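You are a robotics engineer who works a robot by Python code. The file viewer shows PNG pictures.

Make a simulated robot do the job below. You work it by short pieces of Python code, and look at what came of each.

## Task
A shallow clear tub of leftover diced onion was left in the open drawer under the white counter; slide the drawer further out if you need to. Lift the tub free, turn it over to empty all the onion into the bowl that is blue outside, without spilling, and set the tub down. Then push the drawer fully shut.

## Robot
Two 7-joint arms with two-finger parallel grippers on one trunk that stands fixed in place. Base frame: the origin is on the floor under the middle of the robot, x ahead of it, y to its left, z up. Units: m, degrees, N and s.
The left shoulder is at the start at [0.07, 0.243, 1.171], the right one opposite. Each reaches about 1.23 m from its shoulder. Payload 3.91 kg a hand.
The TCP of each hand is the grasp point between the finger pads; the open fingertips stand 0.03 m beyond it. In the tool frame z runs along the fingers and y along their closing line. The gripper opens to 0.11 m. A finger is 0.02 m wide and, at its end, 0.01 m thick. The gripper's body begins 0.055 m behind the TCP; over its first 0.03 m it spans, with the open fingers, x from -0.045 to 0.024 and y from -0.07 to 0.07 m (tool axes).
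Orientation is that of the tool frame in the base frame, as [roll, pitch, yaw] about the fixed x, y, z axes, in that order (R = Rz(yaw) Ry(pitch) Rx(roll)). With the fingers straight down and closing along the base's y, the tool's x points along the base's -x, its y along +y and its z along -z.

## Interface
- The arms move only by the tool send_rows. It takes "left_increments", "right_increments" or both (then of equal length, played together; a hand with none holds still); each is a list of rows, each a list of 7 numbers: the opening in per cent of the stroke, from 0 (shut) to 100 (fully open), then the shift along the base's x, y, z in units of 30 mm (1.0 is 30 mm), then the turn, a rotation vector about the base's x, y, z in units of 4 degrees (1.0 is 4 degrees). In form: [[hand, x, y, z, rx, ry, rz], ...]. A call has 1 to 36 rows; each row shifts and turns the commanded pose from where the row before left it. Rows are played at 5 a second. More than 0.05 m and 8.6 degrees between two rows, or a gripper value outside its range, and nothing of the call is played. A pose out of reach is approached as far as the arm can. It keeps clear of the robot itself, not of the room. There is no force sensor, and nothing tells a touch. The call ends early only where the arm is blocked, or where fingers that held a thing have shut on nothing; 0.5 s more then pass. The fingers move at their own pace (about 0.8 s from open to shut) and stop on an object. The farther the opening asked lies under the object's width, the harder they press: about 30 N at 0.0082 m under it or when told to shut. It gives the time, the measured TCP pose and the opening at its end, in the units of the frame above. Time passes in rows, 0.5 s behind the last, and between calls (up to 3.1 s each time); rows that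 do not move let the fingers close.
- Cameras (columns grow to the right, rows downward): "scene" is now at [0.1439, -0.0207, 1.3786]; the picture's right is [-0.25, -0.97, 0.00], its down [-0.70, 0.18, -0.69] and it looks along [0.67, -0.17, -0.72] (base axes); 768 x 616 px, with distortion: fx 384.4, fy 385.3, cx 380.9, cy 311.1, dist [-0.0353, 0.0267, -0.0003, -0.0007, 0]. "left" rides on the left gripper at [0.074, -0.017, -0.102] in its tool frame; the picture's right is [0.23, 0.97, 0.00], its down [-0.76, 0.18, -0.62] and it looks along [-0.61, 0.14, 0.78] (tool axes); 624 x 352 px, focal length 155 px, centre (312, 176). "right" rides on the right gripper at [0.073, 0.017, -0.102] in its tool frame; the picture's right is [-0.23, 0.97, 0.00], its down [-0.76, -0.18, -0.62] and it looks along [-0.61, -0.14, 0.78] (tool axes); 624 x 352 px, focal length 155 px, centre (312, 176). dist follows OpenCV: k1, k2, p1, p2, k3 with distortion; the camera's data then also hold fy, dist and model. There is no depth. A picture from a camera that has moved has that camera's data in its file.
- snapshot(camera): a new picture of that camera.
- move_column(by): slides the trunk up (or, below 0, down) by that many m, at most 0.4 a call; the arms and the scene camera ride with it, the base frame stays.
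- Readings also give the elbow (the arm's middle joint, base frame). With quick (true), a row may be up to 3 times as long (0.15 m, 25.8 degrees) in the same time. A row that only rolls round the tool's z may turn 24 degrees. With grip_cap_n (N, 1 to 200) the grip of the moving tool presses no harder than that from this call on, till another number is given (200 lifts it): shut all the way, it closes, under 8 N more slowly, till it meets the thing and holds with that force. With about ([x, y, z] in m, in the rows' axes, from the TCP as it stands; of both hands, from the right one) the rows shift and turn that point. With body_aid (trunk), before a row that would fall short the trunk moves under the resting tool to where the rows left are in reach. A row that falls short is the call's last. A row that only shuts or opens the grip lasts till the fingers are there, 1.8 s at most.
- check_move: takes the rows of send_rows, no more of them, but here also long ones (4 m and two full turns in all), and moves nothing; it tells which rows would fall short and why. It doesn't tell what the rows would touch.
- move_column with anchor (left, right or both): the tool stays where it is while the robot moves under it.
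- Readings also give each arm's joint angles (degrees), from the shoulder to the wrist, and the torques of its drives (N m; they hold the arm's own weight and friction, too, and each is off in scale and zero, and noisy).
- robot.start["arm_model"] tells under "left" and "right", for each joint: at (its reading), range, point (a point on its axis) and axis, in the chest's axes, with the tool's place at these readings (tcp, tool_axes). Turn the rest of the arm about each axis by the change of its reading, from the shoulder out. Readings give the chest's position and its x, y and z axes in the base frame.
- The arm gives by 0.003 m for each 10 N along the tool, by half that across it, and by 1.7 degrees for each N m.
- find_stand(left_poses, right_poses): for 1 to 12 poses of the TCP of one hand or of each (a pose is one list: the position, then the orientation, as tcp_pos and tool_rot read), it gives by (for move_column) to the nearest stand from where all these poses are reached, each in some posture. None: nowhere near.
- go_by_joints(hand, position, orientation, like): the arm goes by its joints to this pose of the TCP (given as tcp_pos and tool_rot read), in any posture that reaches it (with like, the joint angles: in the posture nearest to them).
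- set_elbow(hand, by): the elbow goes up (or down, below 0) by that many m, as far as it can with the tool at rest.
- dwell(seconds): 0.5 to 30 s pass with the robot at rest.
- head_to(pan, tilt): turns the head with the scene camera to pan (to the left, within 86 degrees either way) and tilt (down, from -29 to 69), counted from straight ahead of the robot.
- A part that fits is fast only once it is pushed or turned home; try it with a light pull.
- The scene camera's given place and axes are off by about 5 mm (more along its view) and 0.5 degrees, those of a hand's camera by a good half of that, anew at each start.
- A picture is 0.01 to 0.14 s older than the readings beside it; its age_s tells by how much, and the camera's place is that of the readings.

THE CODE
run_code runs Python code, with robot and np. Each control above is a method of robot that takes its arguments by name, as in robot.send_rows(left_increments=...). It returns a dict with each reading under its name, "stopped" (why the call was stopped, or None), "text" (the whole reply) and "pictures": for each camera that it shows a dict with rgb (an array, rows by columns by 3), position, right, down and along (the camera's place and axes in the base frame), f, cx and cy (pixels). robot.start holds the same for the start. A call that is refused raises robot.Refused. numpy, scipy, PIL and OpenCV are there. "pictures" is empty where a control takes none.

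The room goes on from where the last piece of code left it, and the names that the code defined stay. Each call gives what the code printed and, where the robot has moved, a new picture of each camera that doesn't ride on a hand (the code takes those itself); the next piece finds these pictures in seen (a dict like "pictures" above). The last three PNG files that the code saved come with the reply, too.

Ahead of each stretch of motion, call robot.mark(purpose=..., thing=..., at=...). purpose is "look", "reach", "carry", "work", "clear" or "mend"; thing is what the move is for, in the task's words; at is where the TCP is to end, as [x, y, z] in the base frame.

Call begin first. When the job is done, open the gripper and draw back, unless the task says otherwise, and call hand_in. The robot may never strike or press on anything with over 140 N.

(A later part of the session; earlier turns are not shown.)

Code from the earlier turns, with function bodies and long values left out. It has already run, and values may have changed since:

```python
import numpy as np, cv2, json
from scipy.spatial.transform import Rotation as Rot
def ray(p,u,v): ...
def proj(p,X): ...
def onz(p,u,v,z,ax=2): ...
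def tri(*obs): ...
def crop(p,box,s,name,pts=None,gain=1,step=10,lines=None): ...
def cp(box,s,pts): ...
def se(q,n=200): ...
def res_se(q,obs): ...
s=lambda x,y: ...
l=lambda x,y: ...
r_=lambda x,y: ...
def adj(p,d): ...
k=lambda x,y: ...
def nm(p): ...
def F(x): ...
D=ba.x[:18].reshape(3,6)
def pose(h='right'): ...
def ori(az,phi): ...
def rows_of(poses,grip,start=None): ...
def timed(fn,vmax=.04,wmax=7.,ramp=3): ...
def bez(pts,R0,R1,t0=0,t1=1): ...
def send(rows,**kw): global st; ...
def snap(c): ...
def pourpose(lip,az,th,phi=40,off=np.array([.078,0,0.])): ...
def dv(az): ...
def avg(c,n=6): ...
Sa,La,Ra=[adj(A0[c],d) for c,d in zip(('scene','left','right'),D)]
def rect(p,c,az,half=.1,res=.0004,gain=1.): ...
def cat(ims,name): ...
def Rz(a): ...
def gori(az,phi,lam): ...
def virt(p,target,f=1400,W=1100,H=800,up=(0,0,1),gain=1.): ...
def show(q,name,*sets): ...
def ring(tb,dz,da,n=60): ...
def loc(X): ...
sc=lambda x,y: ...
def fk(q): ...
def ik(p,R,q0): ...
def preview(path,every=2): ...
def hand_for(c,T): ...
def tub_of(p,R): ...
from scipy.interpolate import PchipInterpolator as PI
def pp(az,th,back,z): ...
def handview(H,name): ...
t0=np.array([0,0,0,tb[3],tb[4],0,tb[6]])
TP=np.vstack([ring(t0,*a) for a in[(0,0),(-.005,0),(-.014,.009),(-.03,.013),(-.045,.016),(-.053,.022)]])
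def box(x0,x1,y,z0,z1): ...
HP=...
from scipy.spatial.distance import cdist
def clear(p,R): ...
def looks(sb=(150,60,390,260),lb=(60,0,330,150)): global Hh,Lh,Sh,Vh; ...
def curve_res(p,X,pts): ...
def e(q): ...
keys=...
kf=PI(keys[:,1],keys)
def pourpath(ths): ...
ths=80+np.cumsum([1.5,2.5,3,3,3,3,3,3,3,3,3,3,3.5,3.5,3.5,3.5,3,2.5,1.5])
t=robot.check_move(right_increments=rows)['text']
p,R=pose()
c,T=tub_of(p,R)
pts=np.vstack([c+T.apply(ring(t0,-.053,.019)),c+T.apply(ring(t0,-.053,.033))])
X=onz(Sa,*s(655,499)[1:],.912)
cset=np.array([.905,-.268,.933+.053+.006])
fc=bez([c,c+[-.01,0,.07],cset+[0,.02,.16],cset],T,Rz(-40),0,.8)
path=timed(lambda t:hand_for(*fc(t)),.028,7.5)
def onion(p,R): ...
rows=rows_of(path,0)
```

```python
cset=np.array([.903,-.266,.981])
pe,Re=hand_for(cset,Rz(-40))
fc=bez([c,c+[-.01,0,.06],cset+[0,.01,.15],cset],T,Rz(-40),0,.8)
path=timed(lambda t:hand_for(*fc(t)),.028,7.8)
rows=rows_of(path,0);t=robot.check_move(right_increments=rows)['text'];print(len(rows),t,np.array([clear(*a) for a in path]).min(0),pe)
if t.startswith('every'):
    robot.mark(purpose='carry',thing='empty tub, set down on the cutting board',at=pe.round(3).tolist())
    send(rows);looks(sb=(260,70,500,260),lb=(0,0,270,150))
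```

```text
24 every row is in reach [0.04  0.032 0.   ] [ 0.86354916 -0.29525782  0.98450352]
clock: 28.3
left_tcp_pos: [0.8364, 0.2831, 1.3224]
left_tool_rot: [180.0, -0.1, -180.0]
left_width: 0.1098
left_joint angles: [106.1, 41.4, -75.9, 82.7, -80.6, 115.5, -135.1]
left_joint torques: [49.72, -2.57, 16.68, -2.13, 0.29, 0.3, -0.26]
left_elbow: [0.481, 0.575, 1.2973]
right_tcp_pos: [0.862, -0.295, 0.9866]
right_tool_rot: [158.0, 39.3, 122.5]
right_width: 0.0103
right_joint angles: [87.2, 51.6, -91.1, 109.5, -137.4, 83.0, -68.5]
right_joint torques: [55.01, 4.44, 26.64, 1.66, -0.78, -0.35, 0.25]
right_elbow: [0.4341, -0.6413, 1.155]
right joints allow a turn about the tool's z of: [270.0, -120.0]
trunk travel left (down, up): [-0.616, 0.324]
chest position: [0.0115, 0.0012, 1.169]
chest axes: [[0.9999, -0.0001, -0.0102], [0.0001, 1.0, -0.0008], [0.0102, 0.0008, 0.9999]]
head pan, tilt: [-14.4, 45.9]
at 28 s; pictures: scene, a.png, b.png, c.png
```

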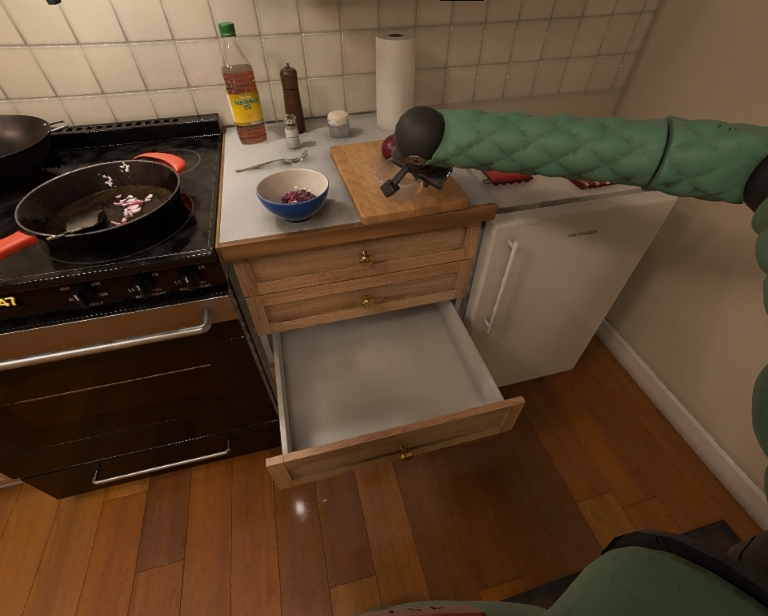

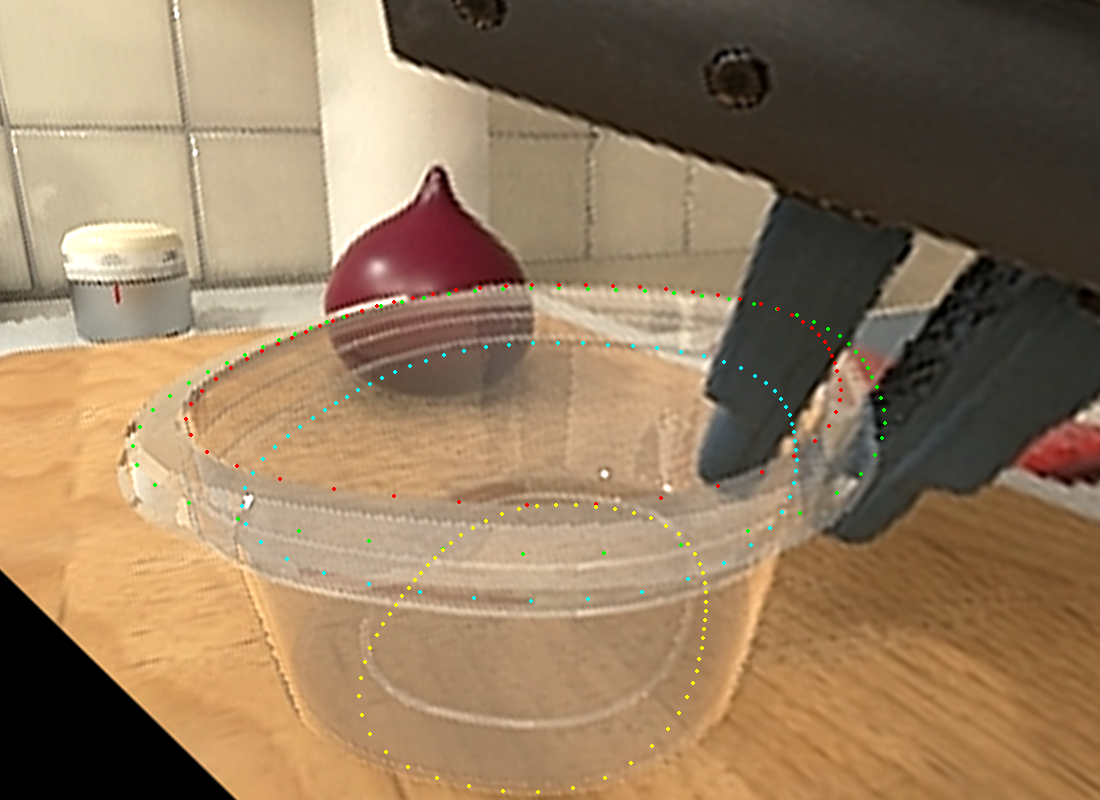

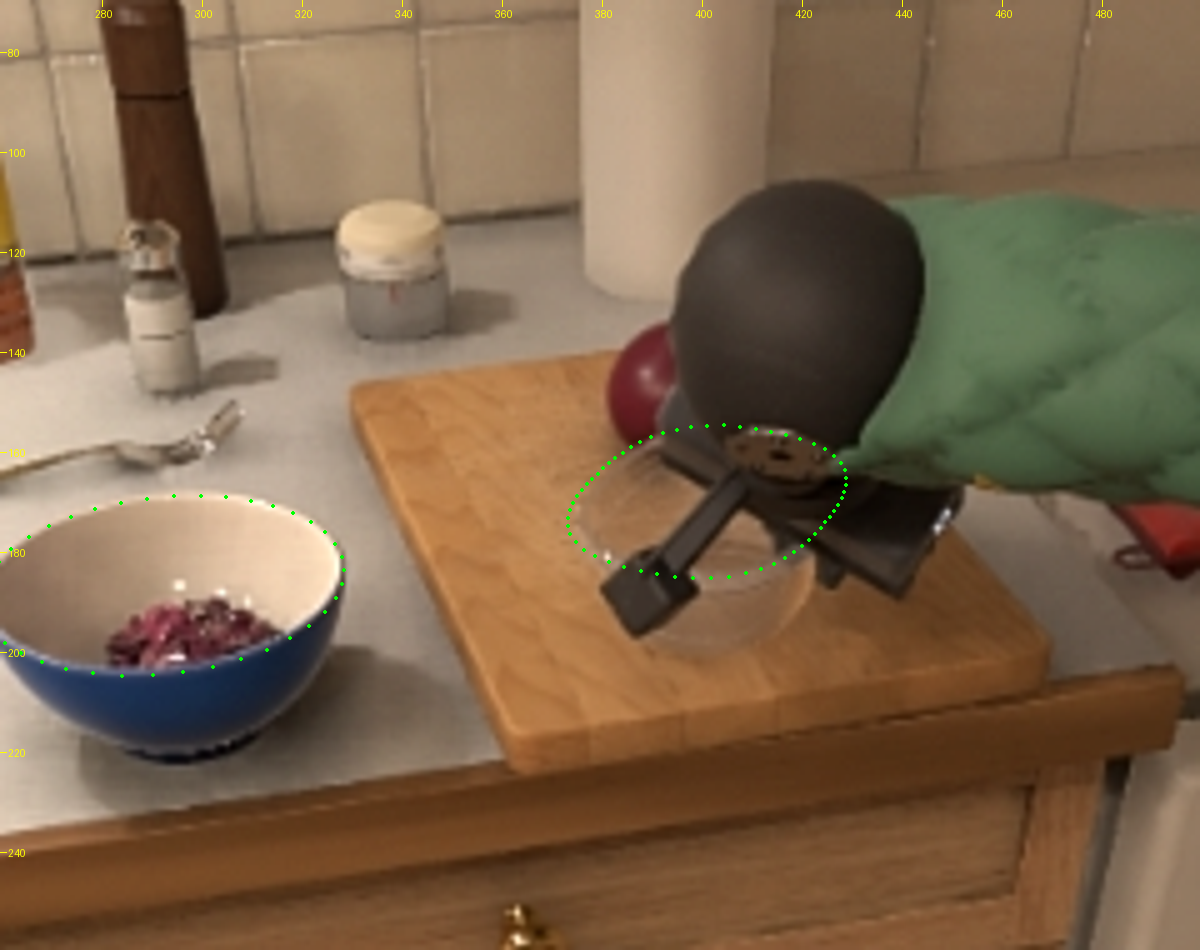

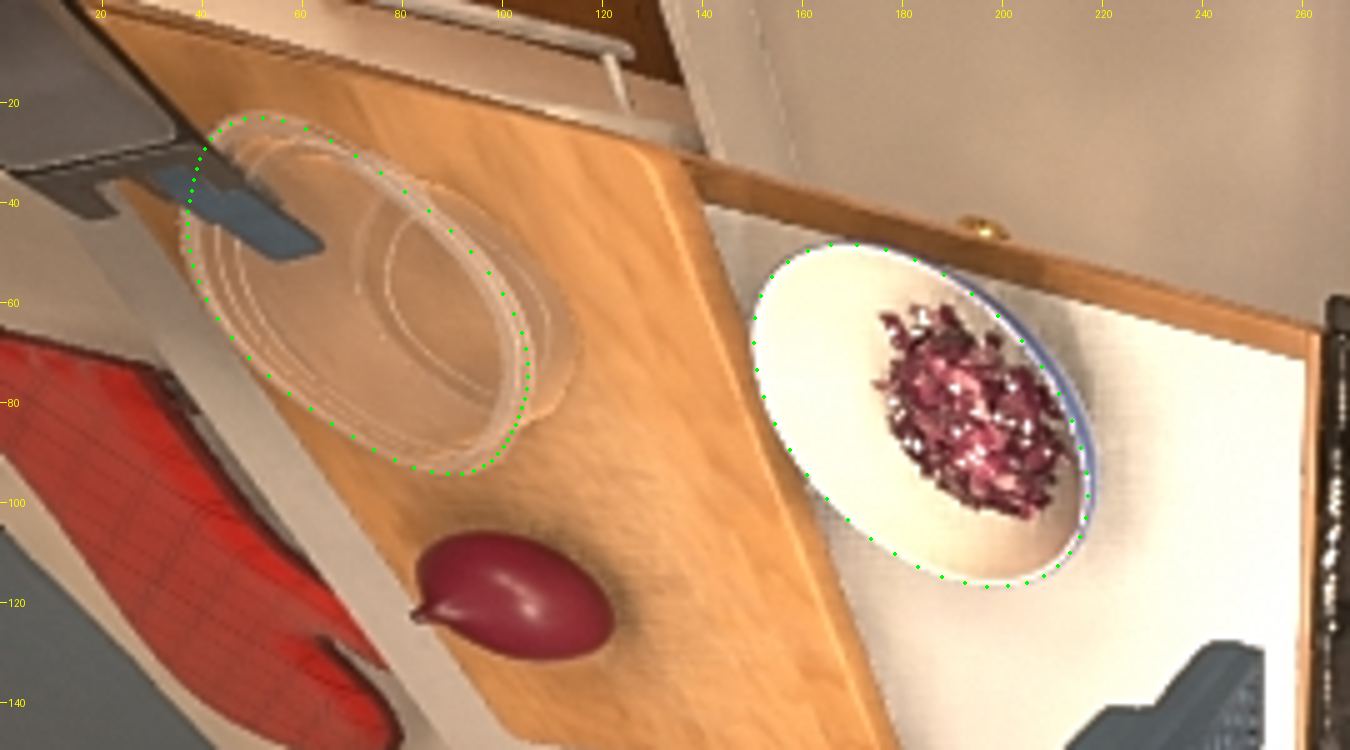

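```python
print('knob3',onz(Sa,*k(623,705)[1:],-.165,1),[onz(Sa,*k(623,705)[1:],z).round(3) for z in(.50,.51,.52)])
print('knob2',[onz(Sa,*s(671,810)[1:],z).round(3) for z in(.65,.655,.66)],'knob1',onz(Sa,*s(664,640)[1:],.8))
print('panel bottom',onz(Sa,*k(120,838)[1:],.504,0),onz(Sa,*k(1043,600)[1:],.504,0))
p,R=pose()
def topush(az,phi,y=-.22,lam=0):
    Rp=gori(az,phi,lam);tip=np.array([.465,y,.515]);q=tip-Rp.apply([0,0,.03])
    a=p-R.apply([0,0,.16])+[0,0,.03]
    f=bez([p,a,[.55,-.25,1.0],[q[0]-.07,q[1],.72],q+[-.04,0,.02],q],R,Rp,.15,.9)
    return timed(f,.045),q,Rp
for az,phi in[(0,30),(0,45),(-20,40),(-30,45),(20,45),(30,35),(0,55)]:
    pa,q,Rp=topush(az,phi)
    seq=pa+[(q+[x,0,0],Rp) for x in np.linspace(.05,.405,8)]
    print(az,phi,len(pa),robot.check_move(right_increments=rows_of(seq,30))['text'])
    preview(seq,7)
```

```text
knob3 [ 0.47512786 -0.165       0.51959879] [array([ 0.483, -0.168,  0.5  ]), array([ 0.479, -0.167,  0.51 ]), array([ 0.475, -0.165,  0.52 ])]
knob2 [array([ 0.848, -0.169,  0.65 ]), array([ 0.843, -0.168,  0.655]), array([ 0.839, -0.167,  0.66 ])] knob1 [ 0.84080498 -0.16681187  0.8       ]
panel bottom [0.504      0.13007814 0.44255505] [ 0.504      -0.46656135  0.43442577]
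0 30 21 right hand would fall short: row 9, 10, 11, 12, 13, 14, 15, 16, 17, 18, 19, 20, 21, 22, 23, 24, 25, 26, 27, 28, 29 (row 9: joint 4 at its end (1 is at the shoulder); short by 0.005 m and 0.0 degrees; another posture of the arm reaches the last pose; with body_aid the robot looks for a place from which the rows are in reach)
0 tcp [ 0.856 -0.292  0.995] q [  87.   51.  -91.  109. -137.   83.  -69.] el [ 0.44 -0.64  1.15] wr [ 0.736 -0.236  1.131] 0.0
7 tcp [ 0.616 -0.248  0.968] q [  85.   60.  -96.  141. -148.   95.  -61.] el [ 0.37 -0.69  1.14] wr [ 0.48  -0.202  1.093] 0.0
14 tcp [ 0.441 -0.227  0.718] q [  89.   27. -147.  142. -164.  105.  -24.] el [ 0.56 -0.47  1.13] wr [ 0.313 -0.14   0.854] 69.6
21 tcp [ 0.489 -0.22   0.53 ] q [  77.   20. -147.  118. -164.   94.  -36.] el [ 0.56 -0.41  1.02] wr [ 0.376 -0.106  0.672] 133.5
28 tcp [ 0.844 -0.22   0.53 ] q [  84.   19. -147.   84. -164.   52.  -47.] el [ 0.58 -0.4   1.09] wr [ 0.714 -0.171  0.66 ] 76.7
0 45 21 right hand would fall short: row 10, 11, 12, 13, 14, 15, 16, 17, 18, 19, 20, 21, 22, 23, 24, 25, 26, 27, 28, 29 (row 10: joint 4 at its end (1 is at the shoulder); short by 0.032 m and 2.0 degrees; another posture of the arm reaches the last pose; with body_aid the robot looks for a place from which the rows are in reach)
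0 tcp [ 0.856 -0.292  0.995] q [  87.   51.  -91.  109. -137.   83.  -69.] el [ 0.44 -0.64  1.15] wr [ 0.736 -0.236  1.131] 0.0
7 tcp [ 0.618 -0.248  0.97 ] q [  86.   60.  -95.  140. -143.   94.  -62.] el [ 0.37 -0.69  1.14] wr [ 0.491 -0.205  1.104] 0.0
14 tcp [ 0.446 -0.227  0.722] q [  93.   35. -147.  143. -164.   92.  -32.] el [ 0.53 -0.53  1.16] wr [ 0.334 -0.172  0.875] 44.7
21 tcp [ 0.494 -0.22   0.536] q [  81.   28. -147.  121. -164.   76.  -46.] el [ 0.55 -0.47  1.06] wr [ 0.406 -0.156  0.703] 87.8
28 tcp [ 0.849 -0.22   0.536] q [  72.   35. -119.   85. -164.   43.  -78.] el [ 0.5  -0.52  1.01] wr [ 0.725 -0.217  0.679] 15.3
-20 40 21 right hand would fall short: row 10, 11, 12, 13, 14, 15, 16, 17, 18, 19, 20, 21, 22, 23, 24, 25, 26 (row 10: joint 4 at its end (1 is at the shoulder); short by 0.018 m and 1.0 degrees; another posture of the arm reaches the last pose; with body_aid the robot looks for a place from which the rows are in reach)
0 tcp [ 0.856 -0.292  0.995] q [  87.   51.  -91.  109. -137.   83.  -69.] el [ 0.44 -0.64  1.15] wr [ 0.736 -0.236  1.131] 0.0
7 tcp [ 0.618 -0.246  0.969] q [  86.   58.  -95.  139. -142.   99.  -58.] el [ 0.39 -0.68  1.14] wr [ 0.493 -0.191  1.102] 0.0
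14 tcp [ 0.445 -0.221  0.721] q [  89.   32. -147.  142. -164.  102.  -20.] el [ 0.54 -0.51  1.13] wr [ 0.319 -0.16   0.851] 10.1
21 tcp [ 0.493 -0.212  0.534] q [  76.   24. -147.  118. -164.   92.  -27.] el [ 0.55 -0.44  1.02] wr [ 0.376 -0.13   0.667] 39.2
28 tcp [ 0.848 -0.212  0.534] q [  83.   19. -145.   84. -158.   57.  -40.] el [ 0.58 -0.4   1.08] wr [ 0.712 -0.162  0.656] 0.0
-30 45 21 right hand would fall short: row 11, 12, 13, 14, 15, 19, 20, 21 (row 11: joint 4 at its end (1 is at the shoulder); short by 0.041 m and 1.0 degrees; another posture of the arm reaches the last pose; with body_aid the robot looks for a place from which the rows are in reach)
0 tcp [ 0.856 -0.292  0.995] q [  87.   51.  -91.  109. -137.   83.  -69.] el [ 0.44 -0.64  1.15] wr [ 0.736 -0.236  1.131] 0.0
7 tcp [ 0.619 -0.246  0.97 ] q [  86.   57.  -95.  139. -140.  100.  -56.] el [ 0.39 -0.67  1.14] wr [ 0.5   -0.187  1.106] 0.0
14 tcp [ 0.448 -0.219  0.722] q [  81.   41. -135.  141. -164.  103.  -28.] el [ 0.48 -0.58  1.08] wr [ 0.331 -0.156  0.858] 0.0
21 tcp [ 0.497 -0.209  0.536] q [  76.   26. -146.  119. -163.   90.  -21.] el [ 0.54 -0.46  1.02] wr [ 0.38  -0.142  0.671] 0.0
28 tcp [ 0.852 -0.209  0.536] q [  82.   20. -140.   81. -147.   59.  -45.] el [ 0.58 -0.4   1.07] wr [ 0.735 -0.142  0.671] 0.0
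20 45 21 right hand would fall short: row 10, 11, 12, 13, 14, 15, 16, 17, 18, 19, 20, 21, 22, 23, 24, 25, 26, 27, 28 (row 10: joint 4 at its end (1 is at the shoulder); short by 0.045 m and 4.0 degrees; another posture of the arm reaches the last pose; with body_aid the robot looks for a place from which the rows are in reach)
0 tcp [ 0.856 -0.292  0.995] q [  87.   51.  -91.  109. -137.   83.  -69.] el [ 0.44 -0.64  1.15] wr [ 0.736 -0.236  1.131] 0.0
7 tcp [ 0.617 -0.25   0.968] q [  85.   62.  -95.  141. -144.   89.  -67.] el [ 0.36 -0.7   1.14] wr [ 0.485 -0.218  1.101] 0.0
14 tcp [ 0.445 -0.233  0.718] q [  96.   39. -147.  143. -164.   80.  -47.] el [ 0.5  -0.57  1.19] wr [ 0.354 -0.191  0.894] 81.4
21 tcp [ 0.495 -0.227  0.536] q [ -22.   29.  -16.  120. -164.   44. -172.] el [-0.08 -0.5   0.72] wr [ 0.374 -0.284  0.672] 13.3
28 tcp [ 0.85  -0.227  0.536] q [  20.   27.  -33.   84. -153.   43. -172.] el [ 0.27 -0.47  0.72] wr [ 0.724 -0.273  0.671] 0.0
30 35 21 right hand would fall short: row 9, 10, 11, 12, 13, 14, 15, 16, 17, 18, 19, 20, 21, 22, 23, 24, 25, 26, 27, 28, 29 (row 9: joint 4 at its end (1 is at the shoulder); short by 0.019 m and 2.0 degrees; another posture of the arm reaches the last pose; with body_aid the robot looks for a place from which the rows are in reach)
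0 tcp [ 0.856 -0.292  0.995] q [  87.   51.  -91.  109. -137.   83.  -69.] el [ 0.44 -0.64  1.15] wr [ 0.736 -0.236  1.131] 0.0
7 tcp [ 0.614 -0.251  0.966] q [  85.   63.  -96.  142. -149.   86.  -67.] el [ 0.35 -0.71  1.14] wr [ 0.473 -0.225  1.091] 0.0
14 tcp [ 0.442 -0.236  0.71 ] q [ -33.   15.   -0.  141. -164.   54. -172.] el [-0.18 -0.38  0.71] wr [ 0.295 -0.284  0.824] 14.9
21 tcp [ 0.494 -0.232  0.532] q [ -21.   38.  -22.  117. -163.   26. -172.] el [-0.06 -0.57  0.75] wr [ 0.359 -0.31   0.641] 0.0
28 tcp [ 0.849 -0.232  0.532] q [  28.   38.  -52.   82. -141.   21. -172.] el [ 0.3  -0.55  0.79] wr [ 0.714 -0.31   0.641] 0.0
0 55 21 right hand would fall short: row 10, 11, 12, 13, 14, 15, 16, 17, 18, 19, 20, 21, 22, 23, 24, 25, 26 (row 10: joint 4 at its end (1 is at the shoulder); short by 0.017 m and 1.0 degrees; another posture of the arm reaches the last pose; with body_aid the robot looks for a place from which the rows are in reach)
0 tcp [ 0.856 -0.292  0.995] q [  87.   51.  -91.  109. -137.   83.  -69.] el [ 0.44 -0.64  1.15] wr [ 0.736 -0.236  1.131] 0.0
7 tcp [ 0.62  -0.248  0.97 ] q [  86.   60.  -94.  139. -139.   93.  -63.] el [ 0.37 -0.69  1.15] wr [ 0.498 -0.208  1.111] 0.0
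14 tcp [ 0.449 -0.227  0.724] q [  94.   40. -147.  143. -164.   83.  -37.] el [ 0.5  -0.57  1.17] wr [ 0.345 -0.194  0.884] 24.0
21 tcp [ 0.498 -0.22   0.54 ] q [  83.   32. -147.  121. -164.   66.  -51.] el [ 0.53 -0.51  1.08] wr [ 0.421 -0.189  0.715] 51.0
28 tcp [ 0.853 -0.22   0.54 ] q [  71.   35. -116.   84. -151.   42.  -90.] el [ 0.5  -0.53  1.01] wr [ 0.744 -0.22   0.695] 0.0
at 28 s; pictures: scene
```

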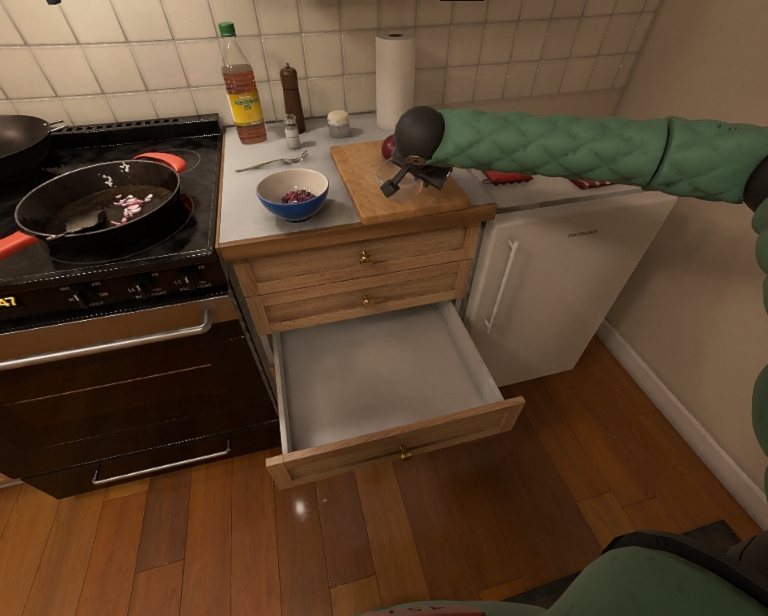

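```python
def pori(az,phi):
    z=ori(az,phi).apply([0,0,1]);y=np.cross(z,[1,0,0]);y/=np.linalg.norm(y);y*=np.sign(y[1])
    return Rot.from_matrix(np.stack([np.cross(y,z),y,z],1))
def topush(az,phi,y=-.10):
    Rp=pori(az,phi);tip=np.array([.47,y,.522]);q=tip-Rp.apply([0,0,.03])
    a=p-R.apply([0,0,.13])+[0,0,.02]
    f=bez([p,a,[.66,-.2,.95],[.62,-.15,.62],[q[0]-.06,q[1],.70],q+[-.035,0,.02],q],R,Rp,.15,.9)
    return timed(f,.045),q,Rp
def dclear(p,R):
    Z=p+R.apply(HP);lo=np.array([.5,-.465,.43]);hi=np.array([.87,.135,.585])
    return np.linalg.norm(Z-np.clip(Z,lo,hi),axis=1).min().round(3)
for az,phi in[(-15,45),(-25,45),(-30,42),(-35,48)]:
    pa,q,Rp=topush(az,phi)
    seq=pa+[(q+[x,0,0],Rp) for x in np.linspace(.05,.40,8)]
    print(az,phi,len(pa),min(dclear(*a) for a in pa),robot.check_move(right_increments=rows_of(seq,30))['text'])
    preview(seq,5)
```

```text
-15 45 20 0.023 right hand would fall short: row 20 (row 20: joint 3, 5 at its end (1 is at the shoulder); short by 0.011 m and 1.0 degrees; another posture of the arm reaches the last pose; with body_aid the robot looks for a place from which the rows are in reach)
0 tcp [ 0.856 -0.292  0.995] q [  87.   51.  -91.  109. -137.   83.  -69.] el [ 0.44 -0.64  1.15] wr [ 0.736 -0.236  1.131] 0.0
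5 tcp [ 0.718 -0.224  0.95 ] q [  85.   51.  -95.  126. -142.   92.  -62.] el [ 0.43 -0.64  1.14] wr [ 0.596 -0.17   1.085] 0.0
10 tcp [ 0.593 -0.164  0.786] q [  74.   45. -108.  133. -160.   97.  -59.] el [ 0.46 -0.6   1.05] wr [ 0.467 -0.116  0.92 ] 0.0
15 tcp [ 0.455 -0.108  0.63 ] q [  78.   21. -140.  130. -164.   99.  -41.] el [ 0.57 -0.41  1.03] wr [ 0.326 -0.068  0.764] 0.0
20 tcp [ 0.5   -0.095  0.543] q [  77.   14. -147.  117. -164.   89.  -47.] el [ 0.58 -0.35  1.02] wr [ 0.37  -0.06   0.678] 0.0
25 tcp [ 0.75  -0.095  0.543] q [  84.   14. -143.   95. -155.   64.  -60.] el [ 0.59 -0.35  1.08] wr [ 0.62  -0.06   0.678] 0.0
27 tcp [ 0.85  -0.095  0.543] q [  84.   12. -143.   82. -150.   54.  -67.] el [ 0.6  -0.33  1.08] wr [ 0.72  -0.06   0.678] 0.0
-25 45 20 0.022 every row is in reach
0 tcp [ 0.856 -0.292  0.995] q [  87.   51.  -91.  109. -137.   83.  -69.] el [ 0.44 -0.64  1.15] wr [ 0.736 -0.236  1.131] 0.0
5 tcp [ 0.717 -0.223  0.949] q [  85.   51.  -95.  126. -141.   93.  -63.] el [ 0.44 -0.64  1.14] wr [ 0.597 -0.167  1.085] 0.0
10 tcp [ 0.592 -0.162  0.783] q [  75.   44. -109.  132. -157.   99.  -60.] el [ 0.47 -0.59  1.05] wr [ 0.471 -0.106  0.919] 0.0
15 tcp [ 0.454 -0.104  0.626] q [  69.   27. -130.  128. -164.  105.  -56.] el [ 0.53 -0.46  0.97] wr [ 0.332 -0.047  0.761] 0.0
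20 tcp [ 0.501 -0.091  0.543] q [  70.   21. -135.  116. -162.   96.  -65.] el [ 0.54 -0.41  0.97] wr [ 0.379 -0.034  0.678] 0.0
25 tcp [ 0.751 -0.091  0.543] q [  76.   19. -130.   93. -154.   73.  -79.] el [ 0.57 -0.39  1.02] wr [ 0.629 -0.034  0.678] 0.0
27 tcp [ 0.851 -0.091  0.543] q [  76.   16. -128.   79. -149.   65.  -87.] el [ 0.58 -0.36  1.02] wr [ 0.729 -0.034  0.678] 0.0
-30 42 20 0.022 every row is in reach
0 tcp [ 0.855 -0.292  0.995] q [  87.   51.  -91.  109. -137.   83.  -69.] el [ 0.44 -0.64  1.15] wr [ 0.736 -0.236  1.131] 0.0
5 tcp [ 0.716 -0.223  0.948] q [  86.   51.  -96.  126. -141.   94.  -63.] el [ 0.44 -0.64  1.14] wr [ 0.597 -0.164  1.084] 0.0
10 tcp [ 0.59  -0.161  0.781] q [  75.   42. -110.  132. -156.  102.  -61.] el [ 0.48 -0.58  1.05] wr [ 0.47  -0.097  0.914] 0.0
15 tcp [ 0.451 -0.101  0.622] q [  66.   26. -127.  127. -164.  110.  -62.] el [ 0.52 -0.45  0.95] wr [ 0.33  -0.033  0.752] 0.0
20 tcp [ 0.501 -0.089  0.542] q [  66.   21. -131.  114. -163.  101.  -71.] el [ 0.53 -0.41  0.94] wr [ 0.378 -0.018  0.669] 0.0
25 tcp [ 0.751 -0.089  0.542] q [  73.   19. -126.   91. -155.   79.  -86.] el [ 0.56 -0.39  1.  ] wr [ 0.628 -0.018  0.669] 0.0
27 tcp [ 0.851 -0.089  0.542] q [  73.   16. -124.   78. -151.   71.  -93.] el [ 0.57 -0.36  1.  ] wr [ 0.728 -0.018  0.669] 0.0
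-35 48 20 0.022 every row is in reach
0 tcp [ 0.855 -0.292  0.995] q [  87.   51.  -91.  109. -137.   83.  -69.] el [ 0.44 -0.64  1.15] wr [ 0.736 -0.236  1.131] 0.0
5 tcp [ 0.717 -0.223  0.949] q [  86.   51.  -95.  126. -140.   94.  -63.] el [ 0.44 -0.64  1.14] wr [ 0.6   -0.166  1.087] 0.0
10 tcp [ 0.591 -0.161  0.782] q [  76.   43. -108.  131. -152.  100.  -61.] el [ 0.47 -0.58  1.05] wr [ 0.479 -0.1    0.923] 0.0
15 tcp [ 0.454 -0.101  0.624] q [  65.   29. -122.  127. -160.  107.  -64.] el [ 0.5  -0.47  0.94] wr [ 0.348 -0.033  0.766] 0.0
20 tcp [ 0.504 -0.088  0.544] q [  65.   24. -126.  114. -158.   99.  -75.] el [ 0.52 -0.43  0.93] wr [ 0.399 -0.016  0.685] 0.0
25 tcp [ 0.754 -0.088  0.544] q [  71.   21. -120.   90. -150.   79.  -92.] el [ 0.55 -0.41  0.98] wr [ 0.649 -0.016  0.685] 0.0
27 tcp [ 0.854 -0.088  0.544] q [  71.   17. -118.   76. -146.   71. -100.] el [ 0.56 -0.37  0.99] wr [ 0.749 -0.016  0.685] 0.0
at 28 s; pictures: scene
```

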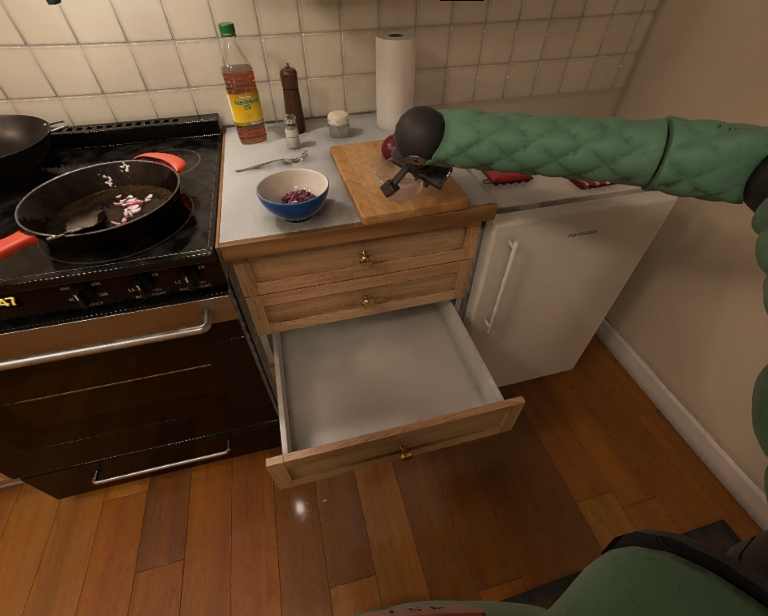

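```python
robot.mark(purpose='clear',thing='empty tub',at=(pe-Re.apply([0,0,.07])).round(3).tolist())
send([[0,0,0,-.002/.03,0,0,0],[32,0,0,0,0,0,0]])
looks(sb=(260,70,500,260),lb=(0,0,270,150))
p,R=pose()
Rp=pori(-28,43);q=np.array([.472,-.10,.52])-Rp.apply([0,0,.03])
a=p-R.apply([0,0,.055])
f2=bez([a,a-R.apply([0,0,.06]),[.66,-.2,.98],[.62,-.15,.62],[q[0]-.07,q[1],.71],q+[-.04,0,.02],q],R,Rp,.1,.9)
fr=lambda t:(p+(a-p)*t/.1,R) if t<.1 else f2(min(1,(t-.1)/.9))
path=timed(fr,.045,ramp=3)
c,T=tub_of(p,R);X=c+T.apply(TP)
FP=np.vstack([box(-.01,.01,.007,-.055,.03)+[0,s_*.0245,0] for s_ in(-1,1)])
for b in path[:8]: print(b[0].round(3),cdist(b[0]+b[1].apply(FP),X).min().round(3),(b[0]+b[1].apply(FP)).max(0)[0].round(3),(b[0]+b[1].apply(FP)).min(0)[2].round(3))
print(min(dclear(*b) for b in path))
g=np.interp(np.arange(len(path)),[7,13],[32,0])
rows=rows_of(path,g);print(len(rows),robot.check_move(right_increments=rows+[[0,1.65,0,0,0,0,0]]*8)['text'])
```

```text
clock: 29.2
left_tcp_pos: [0.8365, 0.2834, 1.3222]
left_tool_rot: [180.0, -0.1, -180.0]
left_width: 0.1098
left_joint angles: [106.1, 41.4, -75.9, 82.7, -80.6, 115.5, -135.1]
left_joint torques: [49.2, -3.91, 17.78, -1.68, 0.34, 0.14, -0.28]
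left_elbow: [0.481, 0.575, 1.2973]
right_tcp_pos: [0.8613, -0.2944, 0.9839]
right_tool_rot: [158.0, 39.3, 122.6]
right_width: 0.0351
right_joint angles: [87.1, 51.6, -91.1, 109.5, -137.5, 82.9, -68.5]
right_joint torques: [56.2, 4.18, 27.21, 2.54, -0.8, -0.24, 0.34]
right_elbow: [0.4325, -0.6418, 1.154]
right joints allow a turn about the tool's z of: [270.0, -120.0]
trunk travel left (down, up): [-0.616, 0.324]
chest position: [0.0116, 0.0012, 1.169]
chest axes: [[0.9999, 0.0, -0.0102], [0.0, 1.0, -0.0009], [0.0102, 0.0009, 0.9999]]
head pan, tilt: [-14.4, 45.9]
[ 0.854 -0.291  0.992] 0.01 0.898 0.955
[ 0.84  -0.285  1.008] 0.01 0.884 0.971
[ 0.818 -0.274  1.03 ] 0.027 0.861 0.993
[ 0.78  -0.256  1.021] 0.029 0.823 0.985
[ 0.749 -0.24   0.993] 0.044 0.791 0.959
[ 0.721 -0.225  0.962] 0.079 0.763 0.928
[ 0.695 -0.212  0.928] 0.12 0.736 0.896
[ 0.67  -0.199  0.894] 0.16 0.71 0.863
0.02
20 every row is in reach
at 29 s; pictures: scene, a.png, b.png, c.png
```

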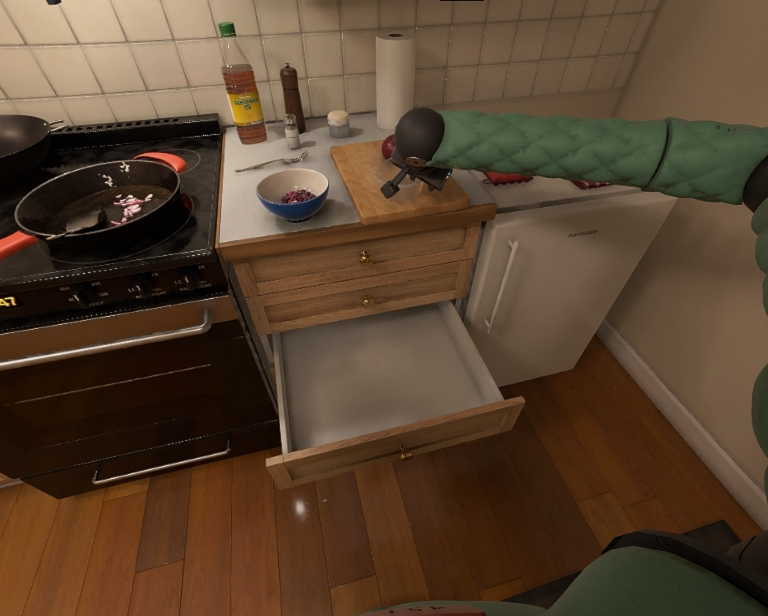

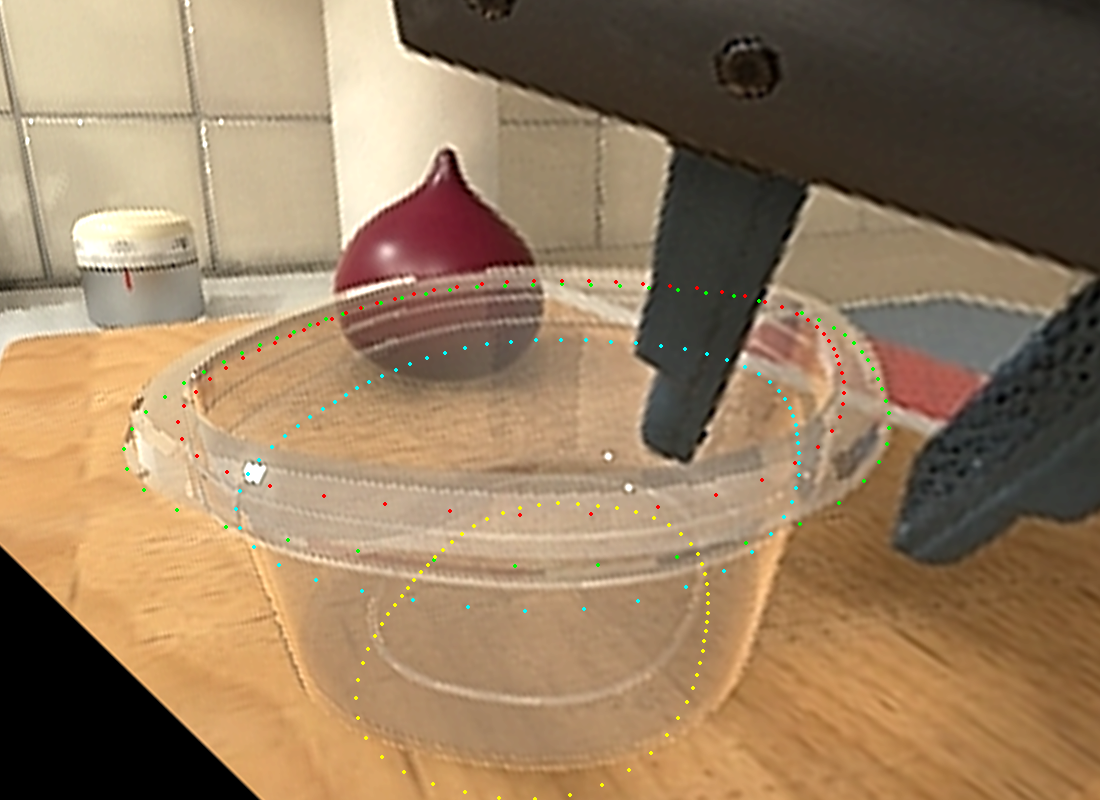

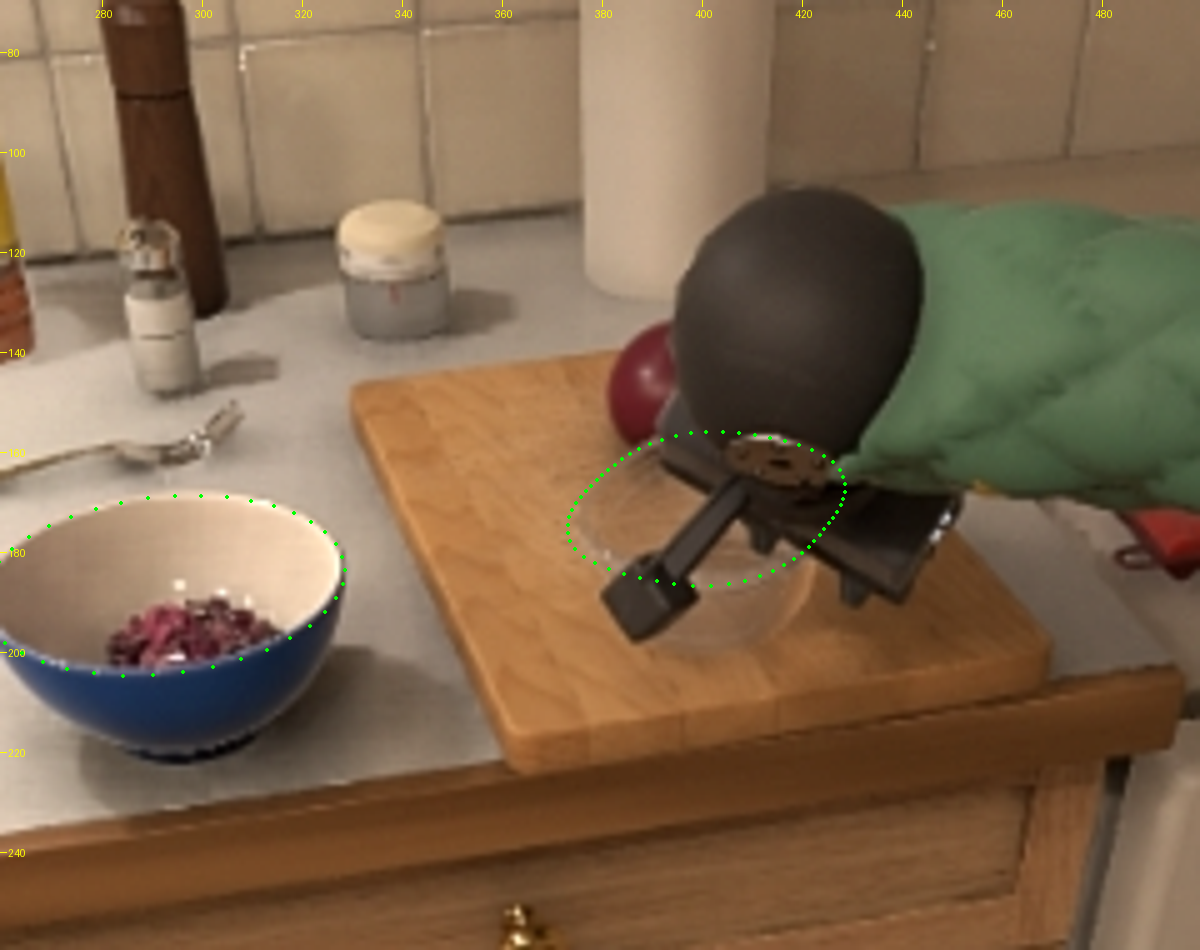

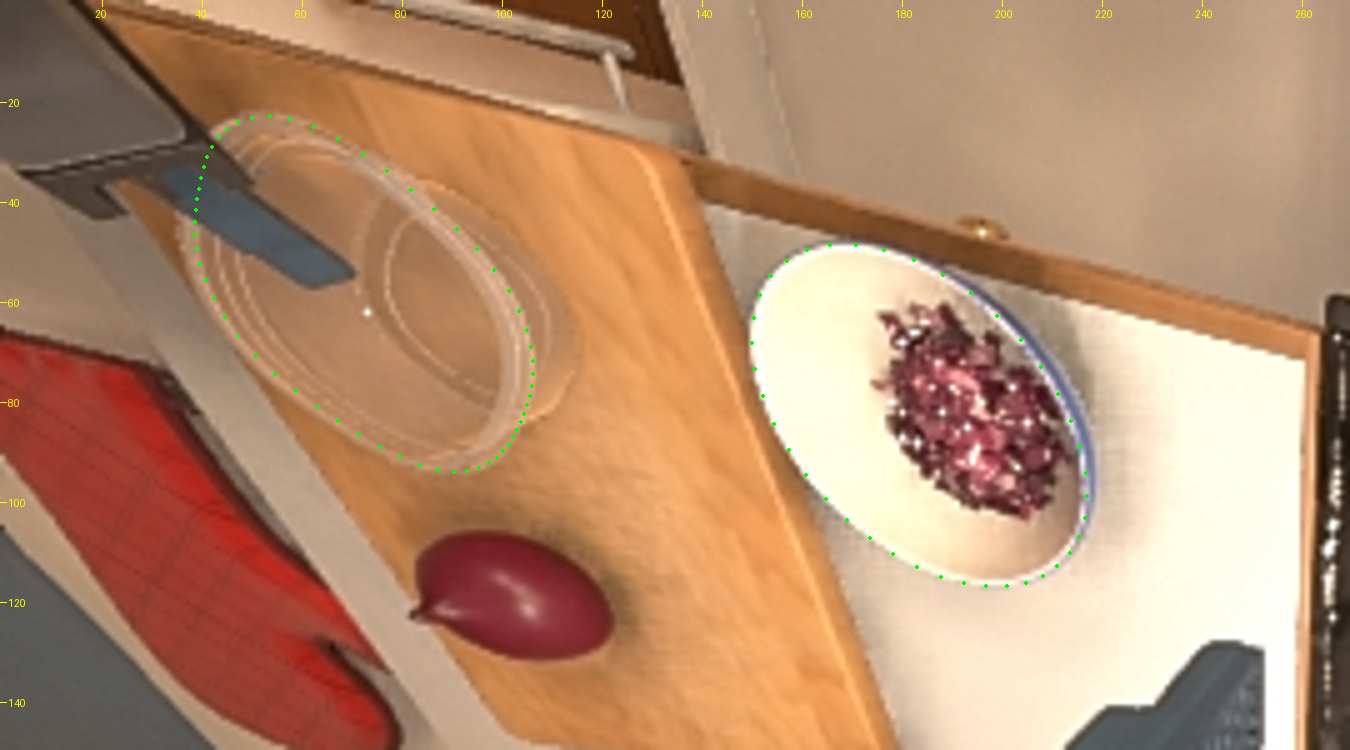

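```python
a=p-R.apply([0,0,.06])+[0,0,.008]
q=np.array([.468,-.10,.52])-Rp.apply([0,0,.03])
f2=bez([a,a+(a-p)*1.3,[.66,-.2,1.04],[.62,-.15,.60],[q[0]-.075,q[1],.72],q+[-.04,0,.025],q],R,Rp,.1,.9)
path=timed(fr,.045,ramp=3)
dense=[fr(t) for t in np.linspace(.08,.35,30)]
print(min(cdist(b[0]+b[1].apply(FP),X+[0,0,.003]).min() for b in dense),min(dclear(*fr(t)) for t in np.linspace(.5,1,60)))
rows=rows_of(path,np.interp(np.arange(len(path)),[7,13],[32,0]))
t=robot.check_move(right_increments=rows+[[0,1.65,0,0,0,0,0]]*8)['text'];print(len(rows),t)
if t.startswith('every'):
    robot.mark(purpose='reach',thing='front of the open drawer',at=q.round(3).tolist())
    send(rows)
    H6=avg('right',3);S6=adj(avg('scene',3),D[0]);L6=adj(avg('left',2),D[1])
    V6=virt(H6,[.5,-.14,.52],f=600,gain=1.3);show(V6,'a.png')
    crop(S6,(200,100,520,330),4,'b.png',gain=1.2,step=20)
```

```text
0.016371945687550078 0.024
21 every row is in reach
clock: 33.7
left_tcp_pos: [0.8364, 0.2836, 1.3223]
left_tool_rot: [180.0, -0.1, -180.0]
left_width: 0.1098
left_joint angles: [106.1, 41.1, -75.9, 82.5, -80.7, 115.5, -135.0]
left_joint torques: [47.94, -5.63, 18.76, -0.93, 0.21, 0.11, -0.38]
left_elbow: [0.4804, 0.5737, 1.3012]
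right_tcp_pos: [0.4474, -0.0906, 0.5386]
right_tool_rot: [-146.4, 35.4, -159.4]
right_width: 0.0
right_joint angles: [66.1, 18.9, -135.9, 118.3, -163.3, 104.3, -63.1]
right_joint torques: [46.07, 3.25, 14.97, 15.36, -0.42, 0.45, 0.37]
right_elbow: [0.5377, -0.3932, 0.9352]
right joints allow a turn about the tool's z of: [230.0, -120.0]
trunk travel left (down, up): [-0.616, 0.324]
chest position: [0.0129, 0.0032, 1.1703]
chest axes: [[1.0, 0.0, -0.0095], [0.0, 1.0, -0.0028], [0.0095, 0.0028, 1.0]]
head pan, tilt: [-14.4, 45.9]
at 34 s; pictures: scene, a.png, b.png
```

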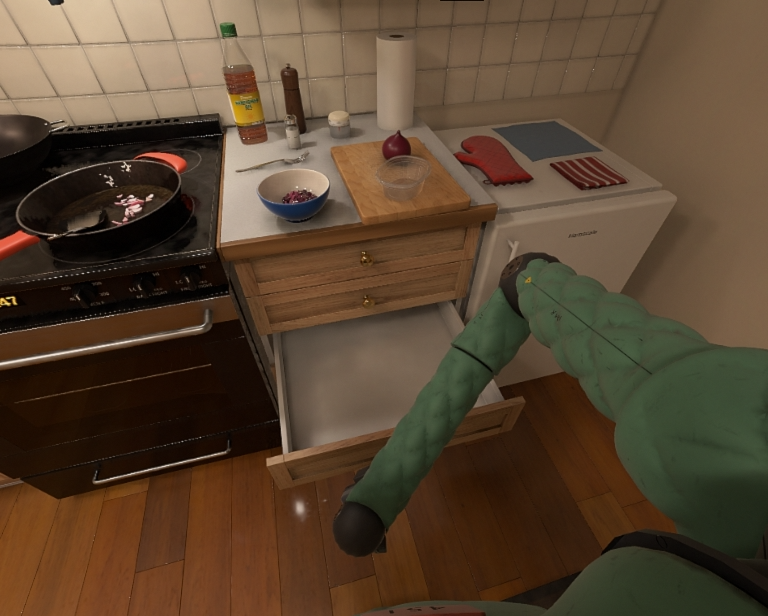

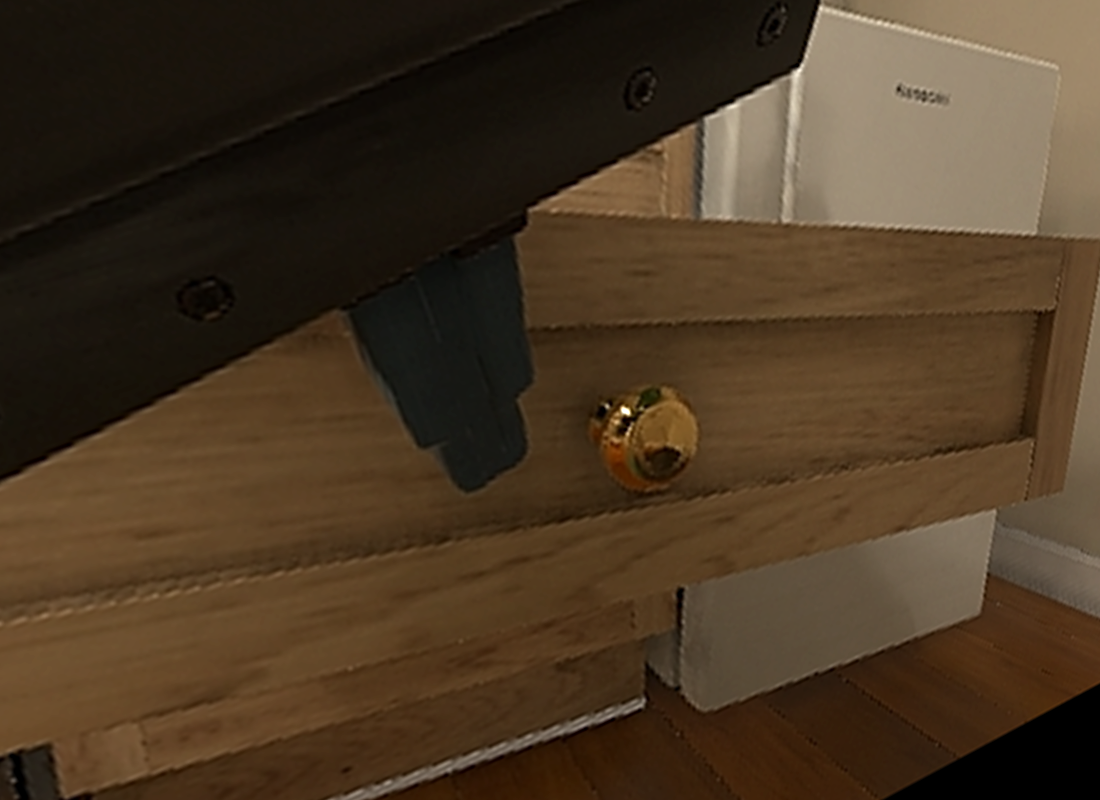

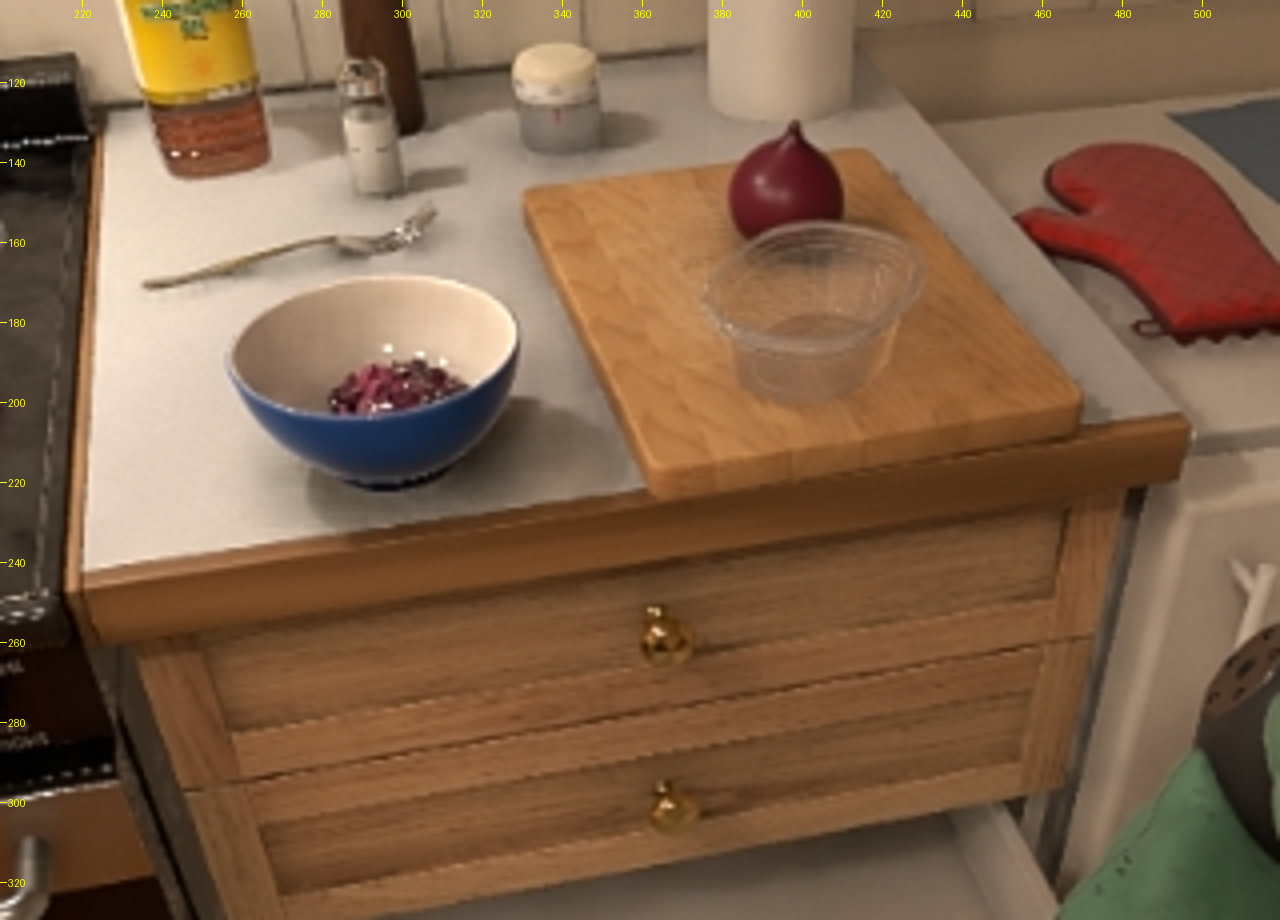

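```python
print('knob',tri((V6,652,438),(Sa,*k(623,705)[1:])),'BR',tri((V6,1064,492),(Sa,*k(1043,600)[1:])))
print([onz(V6,*a,.504,0).round(3) for a in[(560,212),(560,326),(560,520),(560,621)]])
p,R=pose()
qe=np.array([.826,-.091,.528])
def fp(t):
    x=p[0]+(qe[0]-p[0])*t;w=np.clip((x-p[0])/.028,0,1)
    return np.array([x,p[1],p[2]+(qe[2]-p[2])*w]),R
d=np.array([10,14,12,10,14,22,28,30,30,30,30,30,30,28,24,18,12,6.]);ts=np.cumsum(d)/d.sum()
rows=rows_of([fp(t) for t in ts],0);t=robot.check_move(right_increments=rows)['text'];print(t)
if t.startswith('every'):
    robot.mark(purpose='work',thing='push the drawer fully shut',at=[.849,-.091,.528])
    send(rows)
    H7=avg('right',3);S7=adj(avg('scene',3),D[0])
    V7=virt(H7,[.87,-.14,.50],f=500,gain=1.5);show(V7,'a.png')
    crop(S7,(230,280,490,450),5,'b.png',gain=1.5,step=20)
```

```text
knob (array([ 0.4794, -0.1664,  0.5093]), [0.0004, 0.0004]) BR (array([ 0.5027, -0.4638,  0.4398]), [0.0007, 0.0007])
[array([ 0.504, -0.145,  0.579]), array([ 0.504, -0.145,  0.543]), array([ 0.504, -0.146,  0.476]), array([ 0.504, -0.146,  0.438])]
every row is in reach
clock: 37.7
left_tcp_pos: [0.8366, 0.2834, 1.3222]
left_tool_rot: [180.0, -0.1, -180.0]
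left_width: 0.1098
left_joint angles: [106.2, 41.2, -75.9, 82.8, -80.6, 115.6, -134.8]
left_joint torques: [50.21, -6.39, 18.05, -2.62, 0.45, 0.14, -0.32]
left_elbow: [0.4824, 0.5692, 1.2992]
right_tcp_pos: [0.8282, -0.0896, 0.5285]
right_tool_rot: [-146.4, 35.2, -159.3]
right_width: 0.0
right_joint angles: [75.6, 15.8, -129.3, 82.0, -151.2, 70.1, -85.6]
right_joint torques: [63.11, 2.83, 18.41, 2.36, -0.74, 0.43, 0.31]
right_elbow: [0.5772, -0.3617, 1.0155]
right joints allow a turn about the tool's z of: [270.0, -90.0]
trunk travel left (down, up): [-0.616, 0.324]
chest position: [0.012, 0.0045, 1.1701]
chest axes: [[0.9999, -0.0001, -0.0109], [0.0, 1.0, -0.003], [0.0109, 0.003, 0.9999]]
head pan, tilt: [-14.4, 45.9]
at 38 s; pictures: scene, a.png, b.png
```

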